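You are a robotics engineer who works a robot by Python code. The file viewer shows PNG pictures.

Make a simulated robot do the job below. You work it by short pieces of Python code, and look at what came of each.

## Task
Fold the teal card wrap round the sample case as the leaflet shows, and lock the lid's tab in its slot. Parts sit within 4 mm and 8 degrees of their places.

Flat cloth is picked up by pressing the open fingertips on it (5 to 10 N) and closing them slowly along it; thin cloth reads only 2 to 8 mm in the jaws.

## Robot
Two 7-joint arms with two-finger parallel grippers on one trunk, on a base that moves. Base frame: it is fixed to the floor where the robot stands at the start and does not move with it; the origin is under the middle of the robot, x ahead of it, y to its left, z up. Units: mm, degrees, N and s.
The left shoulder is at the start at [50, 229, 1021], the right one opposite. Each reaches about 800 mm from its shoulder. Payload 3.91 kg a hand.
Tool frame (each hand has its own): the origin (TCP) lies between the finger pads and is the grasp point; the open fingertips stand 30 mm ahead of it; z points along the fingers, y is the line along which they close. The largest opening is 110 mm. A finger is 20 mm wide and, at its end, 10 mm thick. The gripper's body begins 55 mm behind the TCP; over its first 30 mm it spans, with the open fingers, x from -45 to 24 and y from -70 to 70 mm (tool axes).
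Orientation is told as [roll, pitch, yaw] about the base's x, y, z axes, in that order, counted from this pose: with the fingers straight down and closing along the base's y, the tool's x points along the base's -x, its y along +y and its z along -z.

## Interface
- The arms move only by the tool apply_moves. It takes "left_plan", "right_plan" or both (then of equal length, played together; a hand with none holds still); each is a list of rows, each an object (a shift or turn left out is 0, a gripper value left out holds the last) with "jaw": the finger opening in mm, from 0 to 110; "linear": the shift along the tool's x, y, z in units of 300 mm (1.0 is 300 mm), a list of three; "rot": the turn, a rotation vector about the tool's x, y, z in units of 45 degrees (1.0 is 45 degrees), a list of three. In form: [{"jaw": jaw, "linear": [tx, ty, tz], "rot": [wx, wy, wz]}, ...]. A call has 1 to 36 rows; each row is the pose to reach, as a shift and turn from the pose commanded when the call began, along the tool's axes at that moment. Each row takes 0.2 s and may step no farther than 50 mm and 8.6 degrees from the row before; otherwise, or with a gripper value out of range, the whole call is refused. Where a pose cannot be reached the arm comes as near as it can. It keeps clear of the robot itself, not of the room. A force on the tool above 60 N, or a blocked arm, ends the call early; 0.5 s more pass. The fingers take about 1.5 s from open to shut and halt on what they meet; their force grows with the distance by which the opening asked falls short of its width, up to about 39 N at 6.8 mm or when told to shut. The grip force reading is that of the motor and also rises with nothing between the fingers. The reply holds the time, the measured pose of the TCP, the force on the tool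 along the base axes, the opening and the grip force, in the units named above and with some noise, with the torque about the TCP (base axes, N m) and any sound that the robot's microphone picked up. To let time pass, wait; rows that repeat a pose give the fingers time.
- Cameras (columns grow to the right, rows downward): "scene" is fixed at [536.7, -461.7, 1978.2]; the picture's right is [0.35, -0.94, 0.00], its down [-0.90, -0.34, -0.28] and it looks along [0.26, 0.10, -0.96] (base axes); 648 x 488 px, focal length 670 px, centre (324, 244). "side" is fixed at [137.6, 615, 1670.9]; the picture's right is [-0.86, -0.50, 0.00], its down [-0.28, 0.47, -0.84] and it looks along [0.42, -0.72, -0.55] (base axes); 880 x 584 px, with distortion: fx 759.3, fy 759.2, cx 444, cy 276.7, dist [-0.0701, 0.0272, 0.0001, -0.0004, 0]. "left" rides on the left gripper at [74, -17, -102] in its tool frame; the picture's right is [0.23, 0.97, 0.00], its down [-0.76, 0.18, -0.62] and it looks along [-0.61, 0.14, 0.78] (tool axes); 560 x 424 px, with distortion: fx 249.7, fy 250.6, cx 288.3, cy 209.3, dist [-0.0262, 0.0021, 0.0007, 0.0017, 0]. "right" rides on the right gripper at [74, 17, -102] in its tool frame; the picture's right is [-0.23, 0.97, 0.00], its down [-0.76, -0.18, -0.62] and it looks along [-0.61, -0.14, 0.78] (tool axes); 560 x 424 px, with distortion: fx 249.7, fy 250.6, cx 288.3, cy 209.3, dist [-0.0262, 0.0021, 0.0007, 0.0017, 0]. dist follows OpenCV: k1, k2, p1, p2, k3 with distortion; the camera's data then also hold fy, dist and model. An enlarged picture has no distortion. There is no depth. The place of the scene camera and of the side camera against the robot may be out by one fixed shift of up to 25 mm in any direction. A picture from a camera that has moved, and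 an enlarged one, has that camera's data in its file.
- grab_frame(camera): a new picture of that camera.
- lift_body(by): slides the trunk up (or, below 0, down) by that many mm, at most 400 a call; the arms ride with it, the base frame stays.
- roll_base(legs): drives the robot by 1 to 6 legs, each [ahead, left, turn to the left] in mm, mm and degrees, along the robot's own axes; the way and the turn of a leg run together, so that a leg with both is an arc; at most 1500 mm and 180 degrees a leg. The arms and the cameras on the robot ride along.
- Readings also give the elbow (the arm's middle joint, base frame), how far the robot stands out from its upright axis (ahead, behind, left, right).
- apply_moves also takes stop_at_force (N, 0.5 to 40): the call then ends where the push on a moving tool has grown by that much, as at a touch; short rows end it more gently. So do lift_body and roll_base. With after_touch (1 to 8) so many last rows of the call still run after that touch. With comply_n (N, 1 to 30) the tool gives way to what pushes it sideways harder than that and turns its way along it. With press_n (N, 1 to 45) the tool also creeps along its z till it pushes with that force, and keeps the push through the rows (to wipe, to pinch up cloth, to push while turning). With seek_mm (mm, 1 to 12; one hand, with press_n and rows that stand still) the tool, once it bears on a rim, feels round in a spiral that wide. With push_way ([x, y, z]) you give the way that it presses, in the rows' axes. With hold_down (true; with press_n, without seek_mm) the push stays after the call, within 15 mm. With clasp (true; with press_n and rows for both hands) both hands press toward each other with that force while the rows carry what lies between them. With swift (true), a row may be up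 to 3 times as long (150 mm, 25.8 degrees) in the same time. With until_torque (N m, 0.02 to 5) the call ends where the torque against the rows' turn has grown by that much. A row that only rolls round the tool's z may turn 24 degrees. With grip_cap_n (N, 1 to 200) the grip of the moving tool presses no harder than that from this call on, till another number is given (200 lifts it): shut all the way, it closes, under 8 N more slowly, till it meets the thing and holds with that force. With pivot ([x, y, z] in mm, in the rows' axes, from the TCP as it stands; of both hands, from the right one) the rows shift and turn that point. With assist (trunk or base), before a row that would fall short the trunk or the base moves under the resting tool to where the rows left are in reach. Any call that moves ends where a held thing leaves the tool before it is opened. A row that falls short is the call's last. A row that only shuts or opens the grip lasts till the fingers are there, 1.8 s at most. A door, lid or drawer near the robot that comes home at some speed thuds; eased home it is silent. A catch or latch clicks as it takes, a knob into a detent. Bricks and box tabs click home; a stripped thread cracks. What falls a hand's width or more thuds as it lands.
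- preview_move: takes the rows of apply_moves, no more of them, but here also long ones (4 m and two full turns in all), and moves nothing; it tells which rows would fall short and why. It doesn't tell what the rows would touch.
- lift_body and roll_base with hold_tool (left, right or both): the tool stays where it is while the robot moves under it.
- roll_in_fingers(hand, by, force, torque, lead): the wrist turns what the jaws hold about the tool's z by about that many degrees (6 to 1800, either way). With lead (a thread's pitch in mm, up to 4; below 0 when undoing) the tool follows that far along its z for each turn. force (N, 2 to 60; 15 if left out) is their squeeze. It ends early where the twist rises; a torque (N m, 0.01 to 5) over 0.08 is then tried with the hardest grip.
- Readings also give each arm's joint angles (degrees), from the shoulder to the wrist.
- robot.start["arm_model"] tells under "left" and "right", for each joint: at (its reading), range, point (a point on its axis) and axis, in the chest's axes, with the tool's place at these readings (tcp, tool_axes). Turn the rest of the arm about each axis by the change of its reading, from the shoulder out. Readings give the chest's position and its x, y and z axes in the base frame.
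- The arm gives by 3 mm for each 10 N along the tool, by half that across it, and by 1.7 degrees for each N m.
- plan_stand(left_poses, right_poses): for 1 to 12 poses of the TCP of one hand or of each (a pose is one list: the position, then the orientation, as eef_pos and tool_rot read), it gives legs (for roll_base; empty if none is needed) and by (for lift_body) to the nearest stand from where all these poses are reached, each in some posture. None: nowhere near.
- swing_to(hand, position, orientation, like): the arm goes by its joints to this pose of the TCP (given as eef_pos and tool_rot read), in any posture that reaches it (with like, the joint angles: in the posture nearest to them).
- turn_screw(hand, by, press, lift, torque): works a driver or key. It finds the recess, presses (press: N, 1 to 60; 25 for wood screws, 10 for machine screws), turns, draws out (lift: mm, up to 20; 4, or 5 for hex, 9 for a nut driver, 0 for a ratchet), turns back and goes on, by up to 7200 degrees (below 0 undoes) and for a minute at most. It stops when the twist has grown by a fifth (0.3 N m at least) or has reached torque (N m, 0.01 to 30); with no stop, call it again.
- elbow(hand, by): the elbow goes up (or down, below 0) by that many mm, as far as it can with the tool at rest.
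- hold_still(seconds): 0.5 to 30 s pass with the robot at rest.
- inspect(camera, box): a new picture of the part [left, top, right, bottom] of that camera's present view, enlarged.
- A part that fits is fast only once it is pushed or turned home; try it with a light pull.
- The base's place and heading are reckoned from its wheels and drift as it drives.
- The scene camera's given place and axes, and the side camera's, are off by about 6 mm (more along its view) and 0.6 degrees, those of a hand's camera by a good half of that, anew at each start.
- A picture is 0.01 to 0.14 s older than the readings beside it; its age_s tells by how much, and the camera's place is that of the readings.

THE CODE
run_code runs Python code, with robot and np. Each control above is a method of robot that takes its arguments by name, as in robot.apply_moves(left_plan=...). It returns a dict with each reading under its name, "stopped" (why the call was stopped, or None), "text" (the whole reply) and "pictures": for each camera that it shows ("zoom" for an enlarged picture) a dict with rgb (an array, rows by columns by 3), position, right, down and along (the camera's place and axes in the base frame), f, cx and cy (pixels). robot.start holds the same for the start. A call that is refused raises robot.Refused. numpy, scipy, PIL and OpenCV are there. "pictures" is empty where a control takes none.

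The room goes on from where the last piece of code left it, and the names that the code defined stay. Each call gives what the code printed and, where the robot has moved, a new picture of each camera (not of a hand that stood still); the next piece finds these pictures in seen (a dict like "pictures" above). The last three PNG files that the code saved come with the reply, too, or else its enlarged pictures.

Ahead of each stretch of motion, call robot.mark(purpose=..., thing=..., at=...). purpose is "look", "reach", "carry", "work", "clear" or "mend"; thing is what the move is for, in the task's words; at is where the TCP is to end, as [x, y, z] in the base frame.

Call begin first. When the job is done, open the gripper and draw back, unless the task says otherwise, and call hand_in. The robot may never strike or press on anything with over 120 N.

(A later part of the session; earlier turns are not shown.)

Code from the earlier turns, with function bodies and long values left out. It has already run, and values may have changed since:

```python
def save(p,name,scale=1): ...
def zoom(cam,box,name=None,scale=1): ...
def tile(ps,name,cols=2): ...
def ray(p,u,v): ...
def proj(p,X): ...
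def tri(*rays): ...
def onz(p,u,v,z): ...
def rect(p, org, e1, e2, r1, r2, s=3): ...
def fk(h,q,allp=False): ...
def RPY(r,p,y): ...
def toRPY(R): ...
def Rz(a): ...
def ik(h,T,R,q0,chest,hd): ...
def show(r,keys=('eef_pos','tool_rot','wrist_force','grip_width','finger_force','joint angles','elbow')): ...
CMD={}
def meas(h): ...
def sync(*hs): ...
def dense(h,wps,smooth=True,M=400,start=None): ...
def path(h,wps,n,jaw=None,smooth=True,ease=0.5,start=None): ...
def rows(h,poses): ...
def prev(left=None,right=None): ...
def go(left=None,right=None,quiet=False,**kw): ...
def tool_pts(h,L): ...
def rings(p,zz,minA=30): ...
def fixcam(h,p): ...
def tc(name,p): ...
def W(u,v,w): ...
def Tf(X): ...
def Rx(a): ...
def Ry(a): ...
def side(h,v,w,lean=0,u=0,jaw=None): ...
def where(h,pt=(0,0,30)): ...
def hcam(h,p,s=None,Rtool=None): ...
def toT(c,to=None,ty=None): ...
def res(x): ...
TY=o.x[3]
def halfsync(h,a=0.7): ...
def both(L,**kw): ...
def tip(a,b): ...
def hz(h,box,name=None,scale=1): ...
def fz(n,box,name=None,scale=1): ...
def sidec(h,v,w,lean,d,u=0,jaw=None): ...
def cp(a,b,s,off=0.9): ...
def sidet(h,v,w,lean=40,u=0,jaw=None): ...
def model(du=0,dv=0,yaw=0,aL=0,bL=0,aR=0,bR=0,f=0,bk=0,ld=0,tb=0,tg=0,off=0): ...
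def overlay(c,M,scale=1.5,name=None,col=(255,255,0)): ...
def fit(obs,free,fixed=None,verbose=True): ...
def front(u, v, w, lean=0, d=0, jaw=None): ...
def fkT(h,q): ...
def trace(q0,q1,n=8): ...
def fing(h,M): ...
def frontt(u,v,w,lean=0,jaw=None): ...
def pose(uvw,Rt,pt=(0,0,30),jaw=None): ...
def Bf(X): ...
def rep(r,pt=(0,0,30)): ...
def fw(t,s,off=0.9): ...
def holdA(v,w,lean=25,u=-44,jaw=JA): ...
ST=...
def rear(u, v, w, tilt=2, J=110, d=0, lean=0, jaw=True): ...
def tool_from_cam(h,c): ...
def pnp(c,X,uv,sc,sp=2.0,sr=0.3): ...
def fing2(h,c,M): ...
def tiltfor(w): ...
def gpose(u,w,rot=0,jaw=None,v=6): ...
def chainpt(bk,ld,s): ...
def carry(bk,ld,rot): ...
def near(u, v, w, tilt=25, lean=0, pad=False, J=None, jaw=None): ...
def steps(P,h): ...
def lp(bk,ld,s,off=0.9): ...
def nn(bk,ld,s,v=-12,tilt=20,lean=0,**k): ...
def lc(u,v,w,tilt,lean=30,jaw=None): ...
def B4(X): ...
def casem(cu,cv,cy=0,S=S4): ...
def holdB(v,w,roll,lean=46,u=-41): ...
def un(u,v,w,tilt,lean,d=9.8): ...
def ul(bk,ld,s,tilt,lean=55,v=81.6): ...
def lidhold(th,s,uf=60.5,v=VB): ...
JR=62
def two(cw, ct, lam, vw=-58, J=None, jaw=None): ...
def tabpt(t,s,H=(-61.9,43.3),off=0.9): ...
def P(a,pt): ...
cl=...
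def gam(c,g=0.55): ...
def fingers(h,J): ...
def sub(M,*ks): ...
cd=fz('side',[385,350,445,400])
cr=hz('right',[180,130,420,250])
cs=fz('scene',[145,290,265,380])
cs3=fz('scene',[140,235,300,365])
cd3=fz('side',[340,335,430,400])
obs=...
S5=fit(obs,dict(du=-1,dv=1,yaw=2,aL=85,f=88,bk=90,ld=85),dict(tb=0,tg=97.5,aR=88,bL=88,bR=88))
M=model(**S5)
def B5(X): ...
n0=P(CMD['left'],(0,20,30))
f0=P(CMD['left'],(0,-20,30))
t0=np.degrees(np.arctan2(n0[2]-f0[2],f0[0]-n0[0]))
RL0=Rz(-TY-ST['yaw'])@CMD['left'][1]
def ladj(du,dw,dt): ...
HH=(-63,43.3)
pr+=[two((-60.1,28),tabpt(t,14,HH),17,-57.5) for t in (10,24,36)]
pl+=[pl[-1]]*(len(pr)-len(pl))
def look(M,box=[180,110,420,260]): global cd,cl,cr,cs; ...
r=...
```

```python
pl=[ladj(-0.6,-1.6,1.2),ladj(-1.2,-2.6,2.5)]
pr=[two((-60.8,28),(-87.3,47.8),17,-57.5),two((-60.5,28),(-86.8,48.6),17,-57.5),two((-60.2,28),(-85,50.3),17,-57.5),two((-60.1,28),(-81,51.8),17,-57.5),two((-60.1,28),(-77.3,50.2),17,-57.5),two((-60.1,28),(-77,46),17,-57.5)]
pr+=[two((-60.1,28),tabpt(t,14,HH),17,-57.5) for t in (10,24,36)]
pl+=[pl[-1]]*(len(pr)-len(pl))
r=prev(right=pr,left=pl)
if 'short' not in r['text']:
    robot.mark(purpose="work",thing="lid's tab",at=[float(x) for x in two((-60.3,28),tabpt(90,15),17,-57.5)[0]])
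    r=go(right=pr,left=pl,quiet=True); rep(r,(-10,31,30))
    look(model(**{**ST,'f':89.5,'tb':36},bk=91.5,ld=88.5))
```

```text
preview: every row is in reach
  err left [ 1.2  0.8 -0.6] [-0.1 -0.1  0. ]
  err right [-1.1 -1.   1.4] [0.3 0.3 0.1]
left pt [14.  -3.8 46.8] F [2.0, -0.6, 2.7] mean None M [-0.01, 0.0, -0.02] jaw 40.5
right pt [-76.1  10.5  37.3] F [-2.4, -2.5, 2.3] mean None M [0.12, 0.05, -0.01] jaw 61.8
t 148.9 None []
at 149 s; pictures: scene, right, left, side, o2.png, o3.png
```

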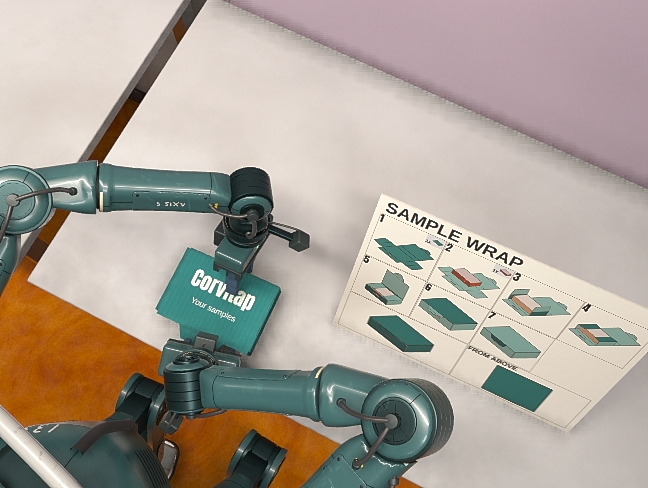

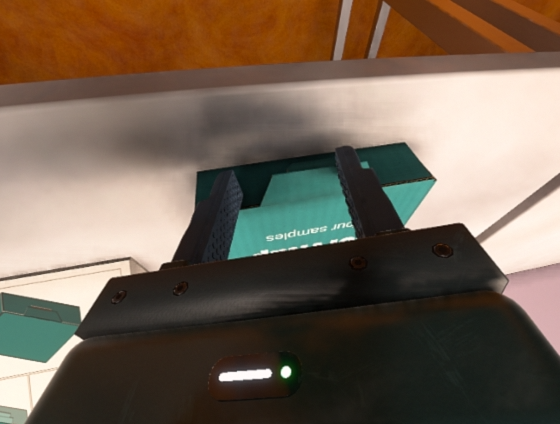

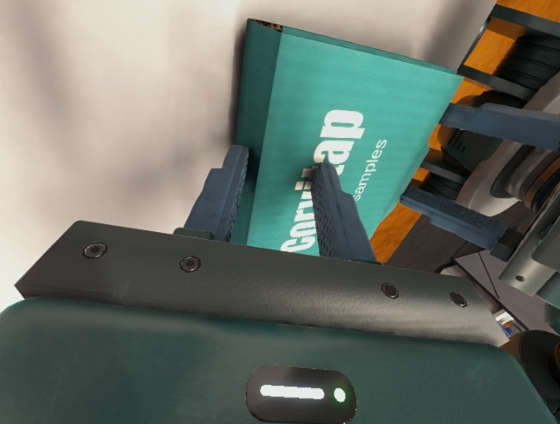

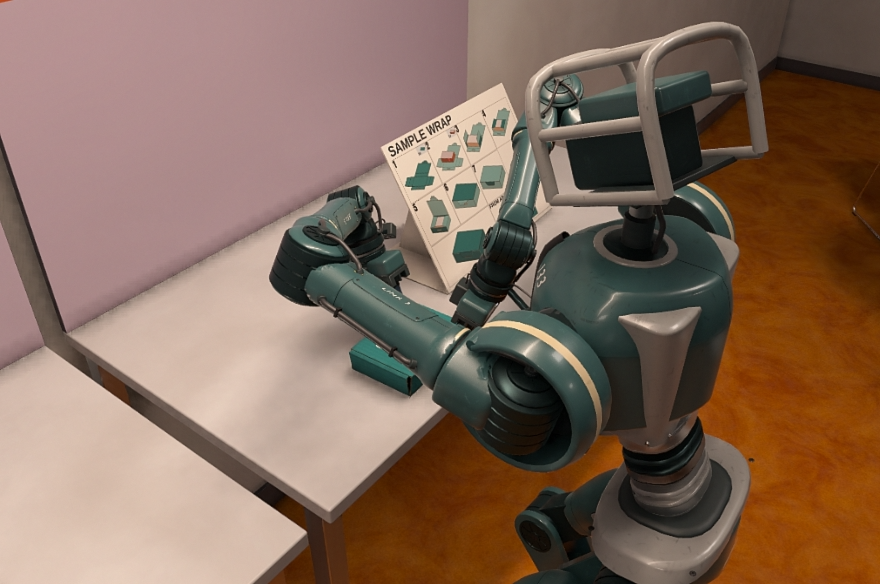

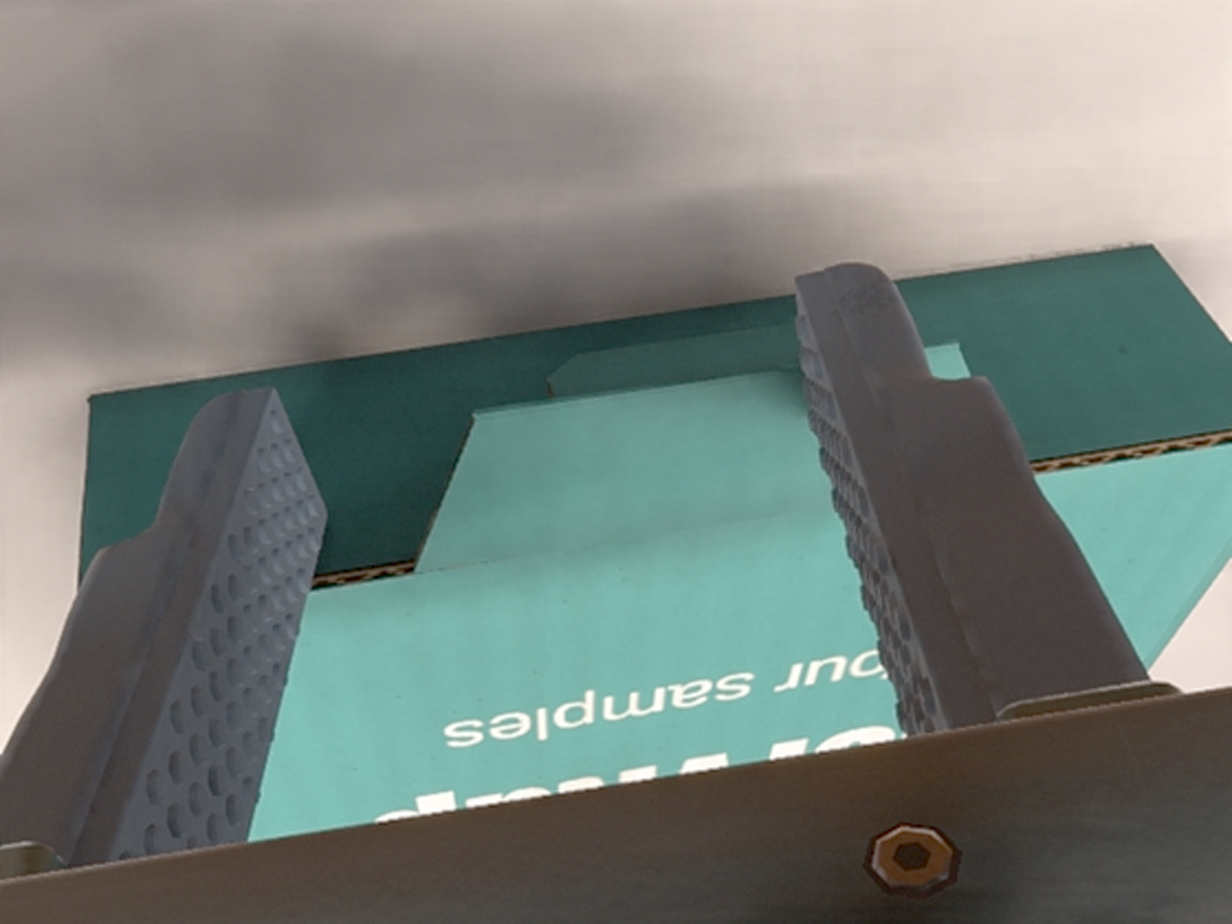

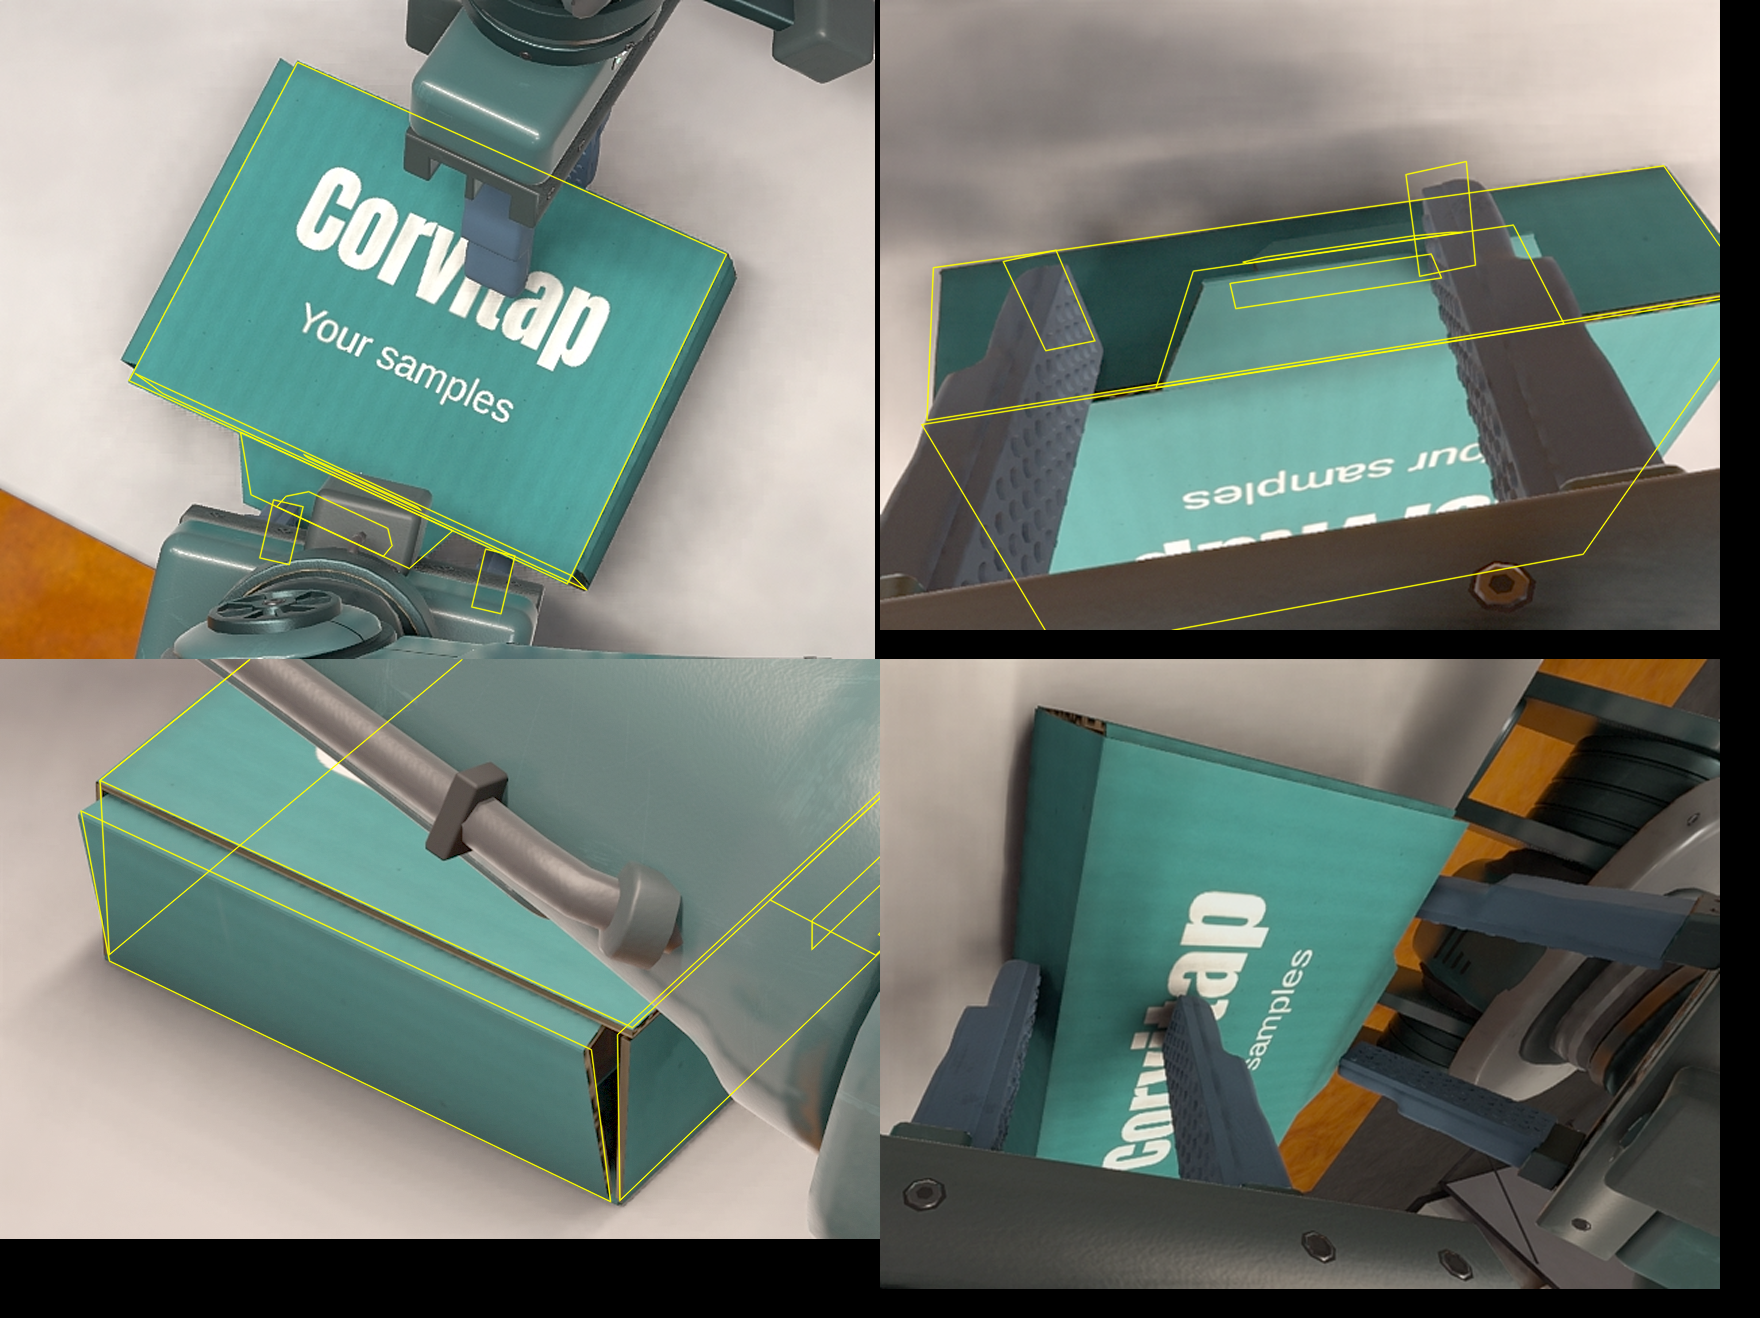

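```python
pr=[two((-60,28),tabpt(t,14,HH),17,vw) for t,vw in ((48,-58.3),(59,-58.9),(69,-59.3),(78,-59.6))]
r=go(right=pr,quiet=True,stop_at_force=7); rep(r,(-10,31,30)); print(r['text'][-400:])
look(model(**{**ST,'f':88,'tb':68},bk=91.5,ld=88.5))
```

```text
err right [-2.1  1.1  0.9] [ 0.3 -0.1  0.3]
left pt [14.4 -3.8 46.8] F [2.5, 0.6, 2.7] mean None M [-0.02, -0.06, 0.0] jaw 39.9
right pt [-69.1  12.2  30.9] F [-3.4, -0.6, 1.9] mean None M [0.05, 0.08, 0.11] jaw 61.7
t 150.2 None []
 14.6, -112.5, 133.6, -99.9, 66.2, -67.3]
right_elbow: [605.9, -494.9, 1224.1]
right joints allow a turn about the tool's z of: [250.0, -100.0]
trunk travel left (down, up): [-320.0, 183.0]
robot x, y, heading: [308.8, -171.8, -5.2]
stands out: [570.0, 295.0, 305.0, 360.0]
chest position: [308.2, -172.4, 1099.9]
chest axes: [[0.9953, -0.0968, 0.0003], [0.0968, 0.9953, 0.0], [-0.0003, 0.0001, 1.0]]
at 150 s; pictures: scene, right, side, o2.png, o3.png
```

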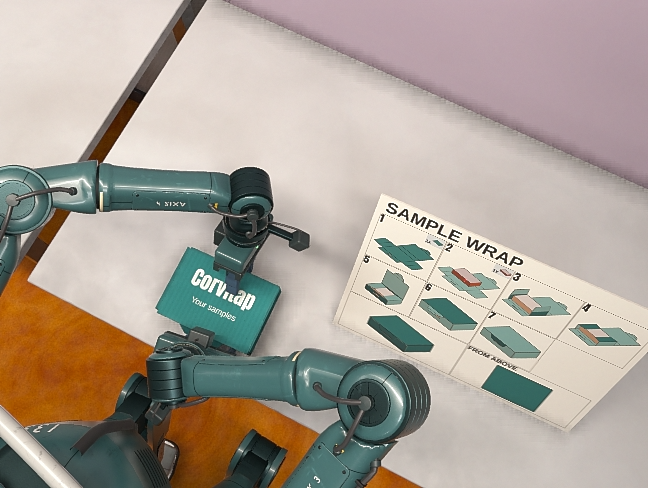

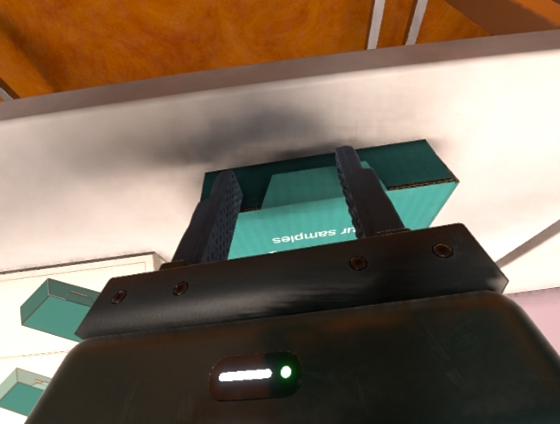

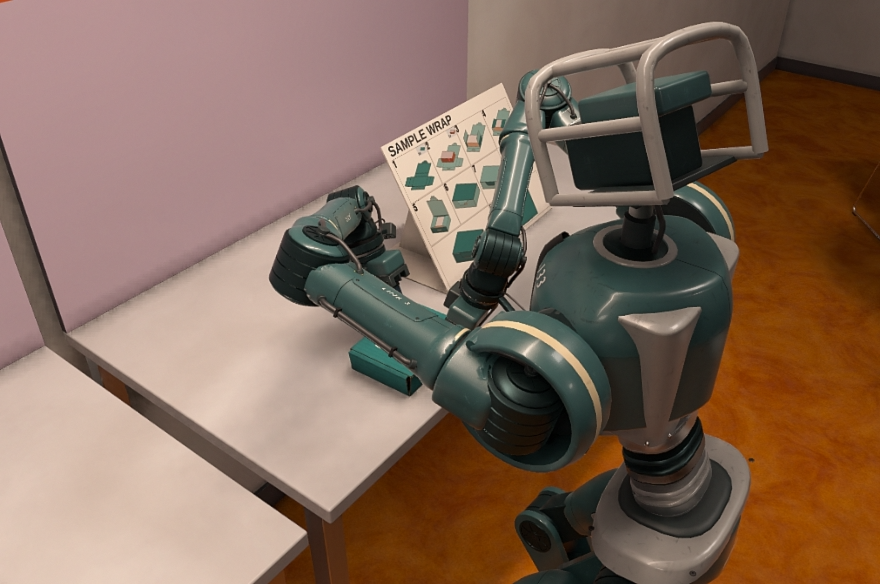

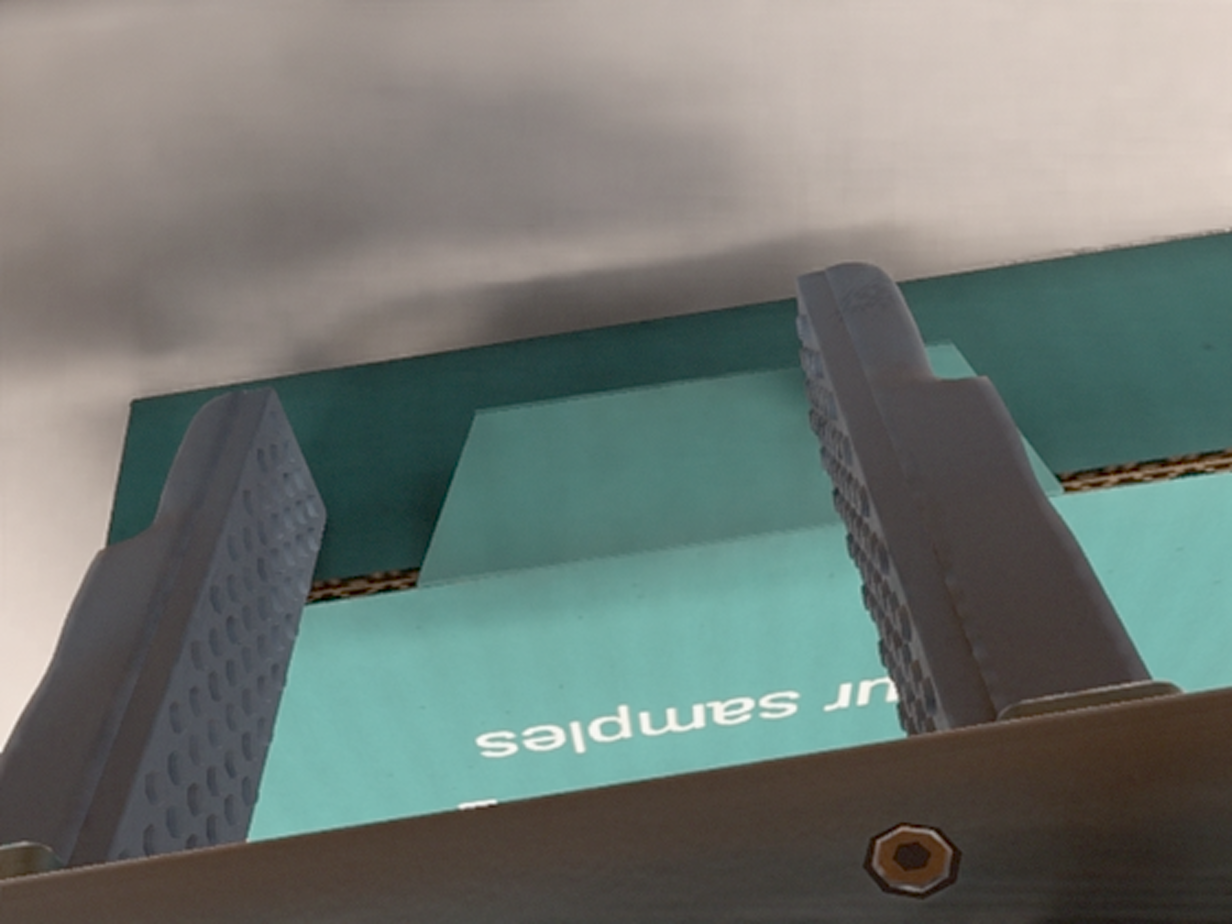

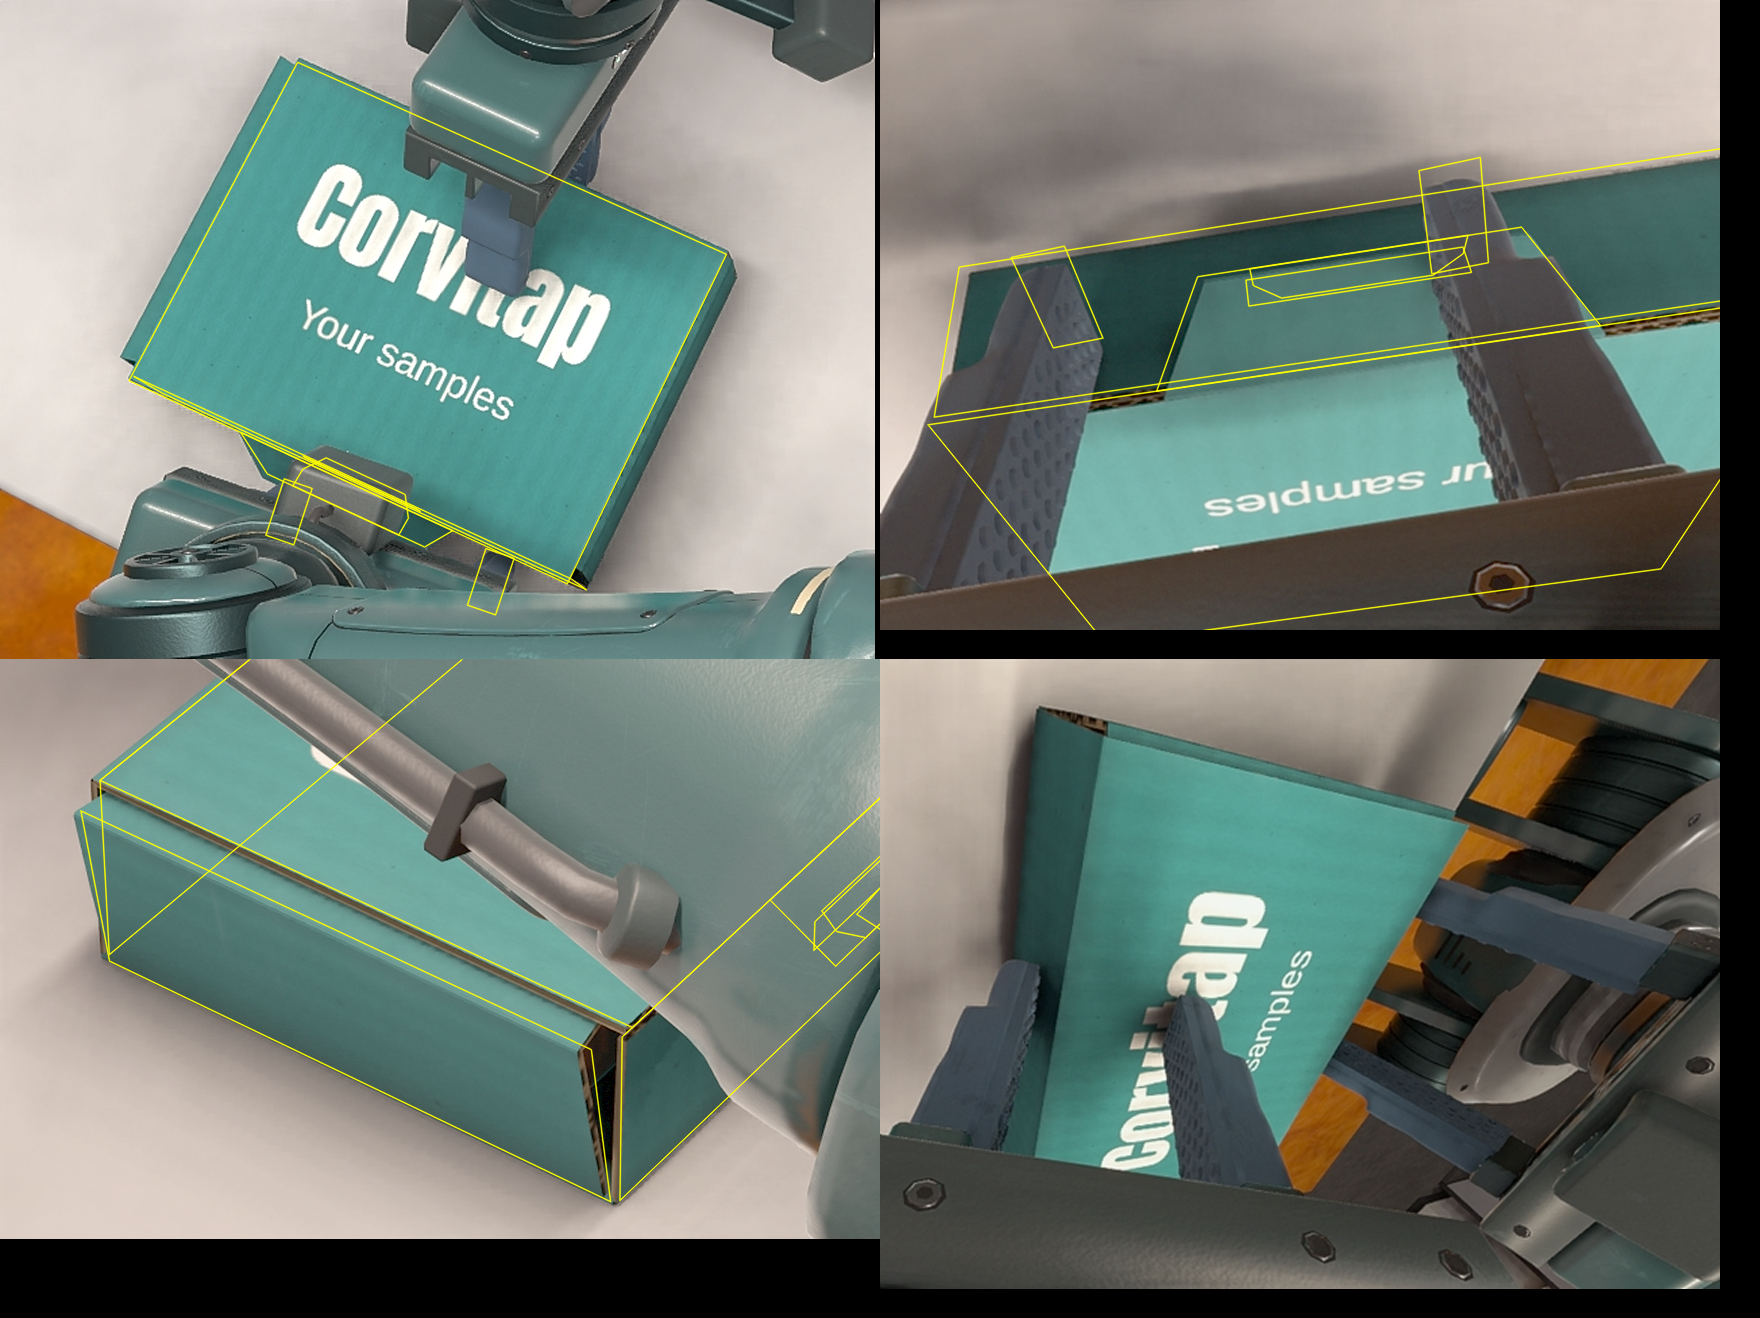

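```python
pr=[two((uw,28),ct,17,vw) for uw,ct,vw in ((-59.8,(-64.6,29),-60),(-59.3,(-62.3,28.5),-60.3),(-58.8,(-60.2,28.3),-60.5))]
r=go(right=pr,quiet=True,stop_at_force=11); rep(r,(-10,31,30)); print([l for l in r['text'].split('\n') if 'sound' in l.lower() or 'click' in l.lower() or 'heard' in l.lower()])
look(model(**{**ST,'f':90,'tb':88},bk=90.5,ld=89.5))
```

```text
err right [-2.4 -0.3  1.7] [0.4 0.1 0.7]
left pt [14.7 -3.7 47.6] F [4.7, -0.4, 1.5] mean None M [-0.01, -0.1, -0.05] jaw 40.2
right pt [-63.   10.4  30.2] F [-7.6, 0.3, 1.0] mean None M [0.05, 0.17, 0.23] jaw 61.7
t 151.2 None [('heard', 'click')]
['heard: click']
at 151 s; pictures: scene, right, side, o2.png, o3.png
```

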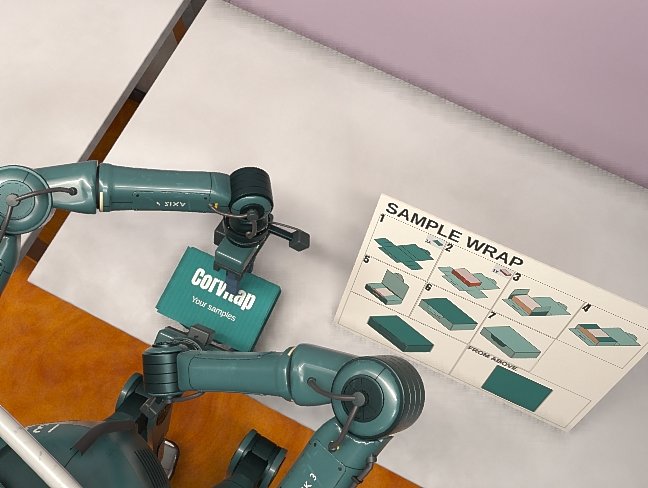

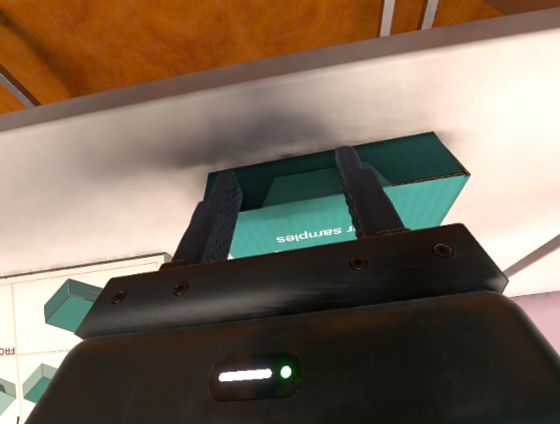

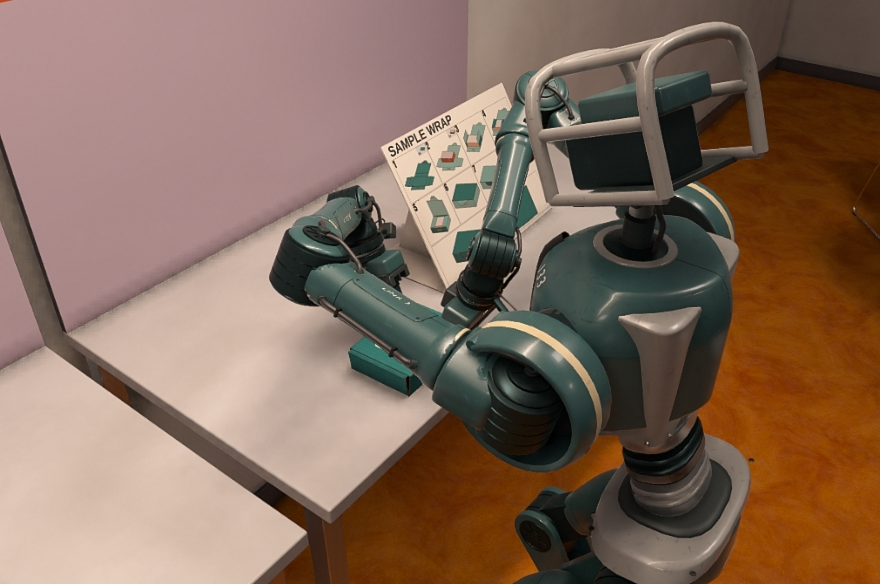

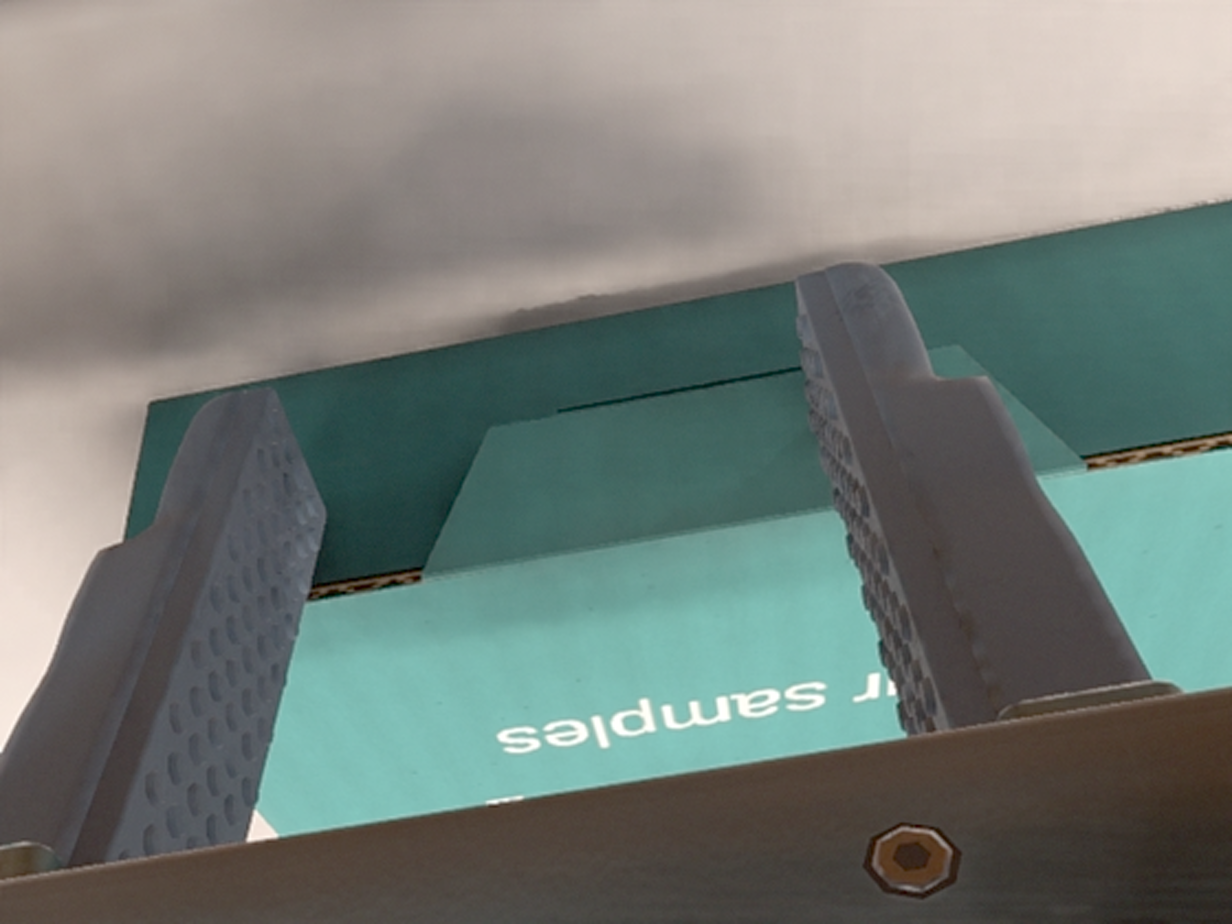

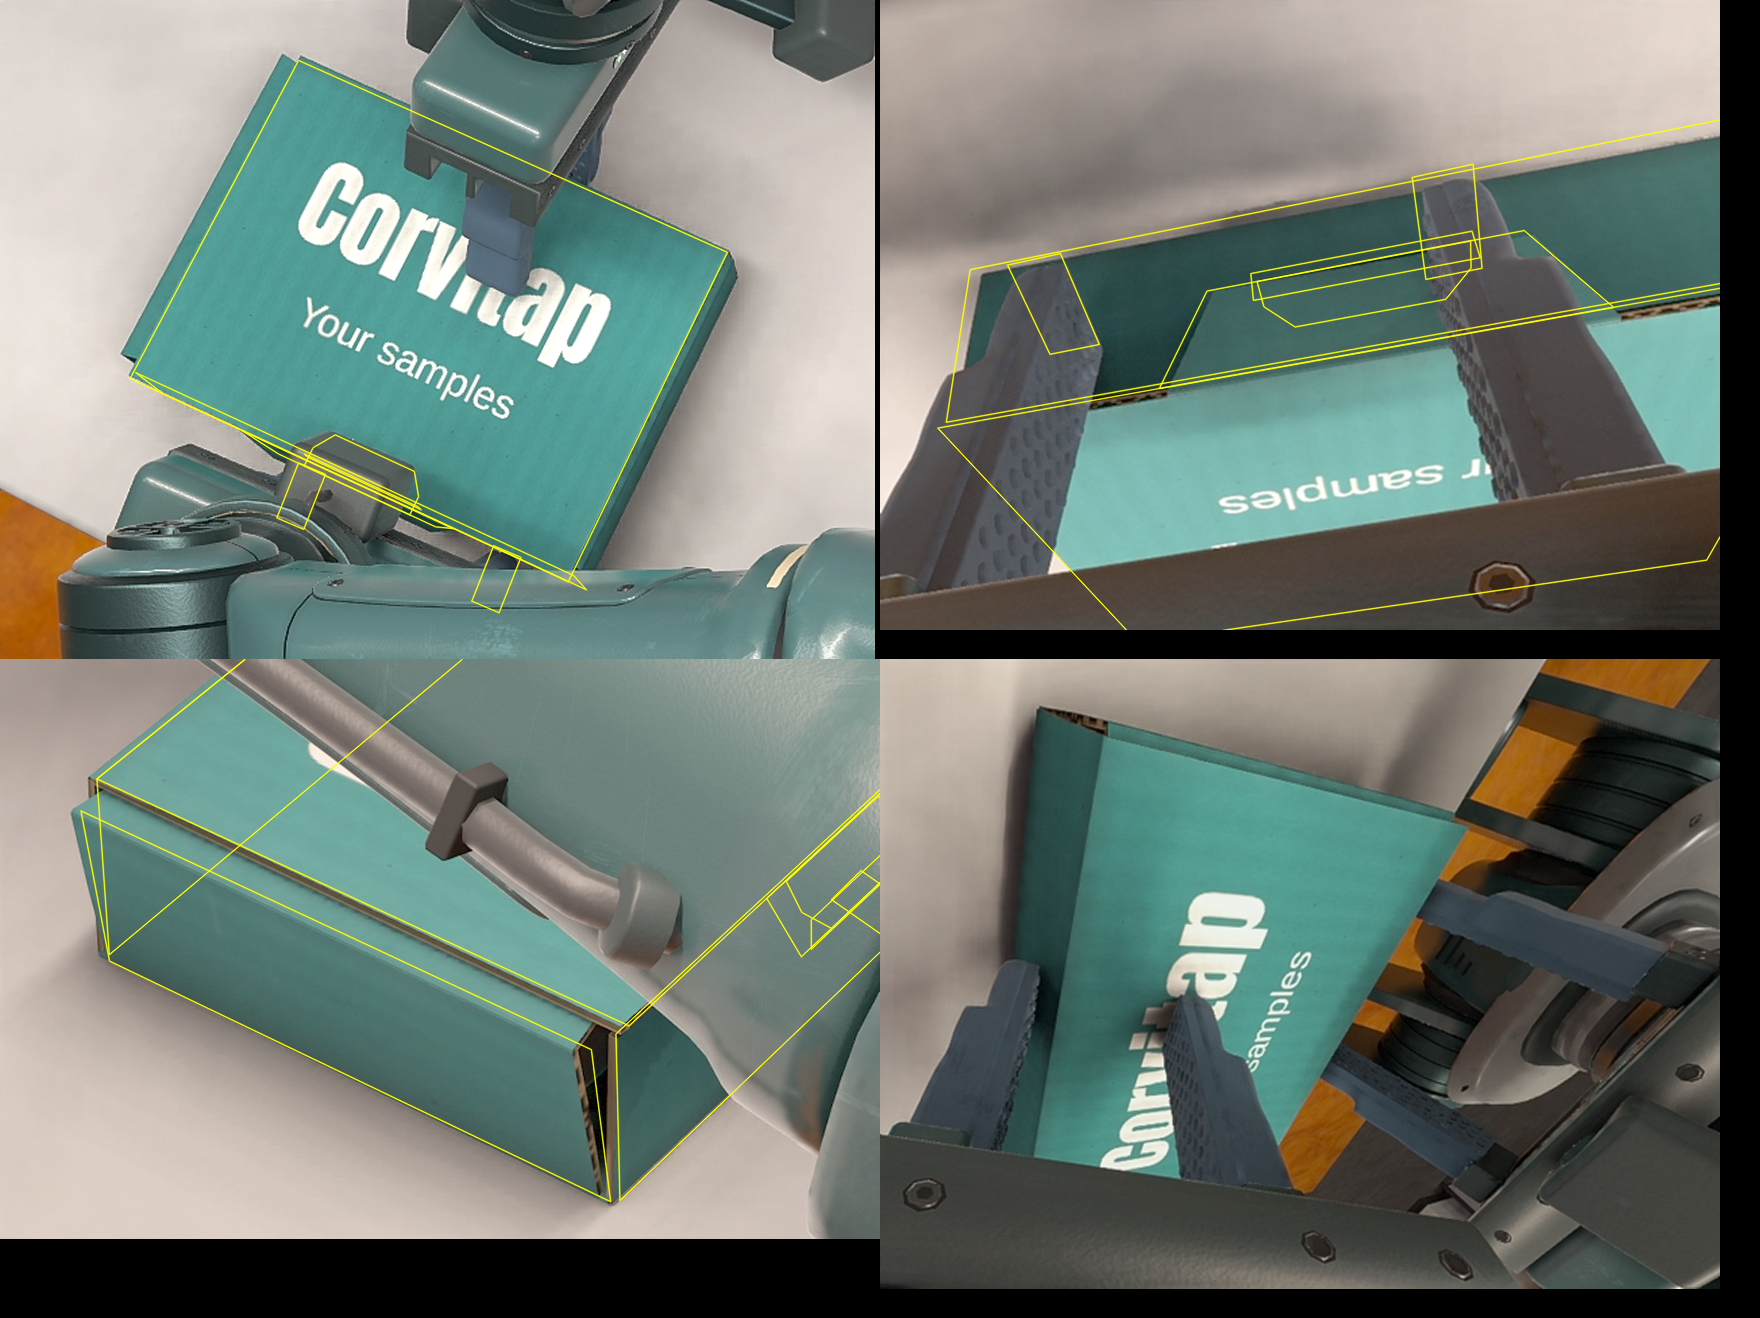

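```python
pr=[two((uw,ww),ct,17,vw) for uw,ww,ct,vw in ((-63,29,(-65,29.3),-60.5),(-70,32,(-72,32),-61),(-79,38,(-80,38),-63),(-85,44,(-85.5,44),-65))]
robot.mark(purpose="clear",thing="lid's tab",at=[float(x) for x in pr[-1][0]])
r=go(right=pr,quiet=True); rep(r,(-10,31,30))
look(model(**{**ST,'f':88,'tb':86},bk=90.5,ld=89.5),[200,130,440,270])
```

```text
err right [-0.1  0.4  1.1] [ 0.2 -0.2 -0. ]
left pt [14.1 -4.6 48. ] F [2.2, 0.3, 3.4] mean None M [0.0, -0.05, -0.01] jaw 40.2
right pt [-85.5   6.5  45.2] F [0.3, 0.6, 0.7] mean None M [0.0, -0.03, -0.02] jaw 61.8
t 152.3 None []
at 152 s; pictures: scene, right, side, o2.png, o3.png
```

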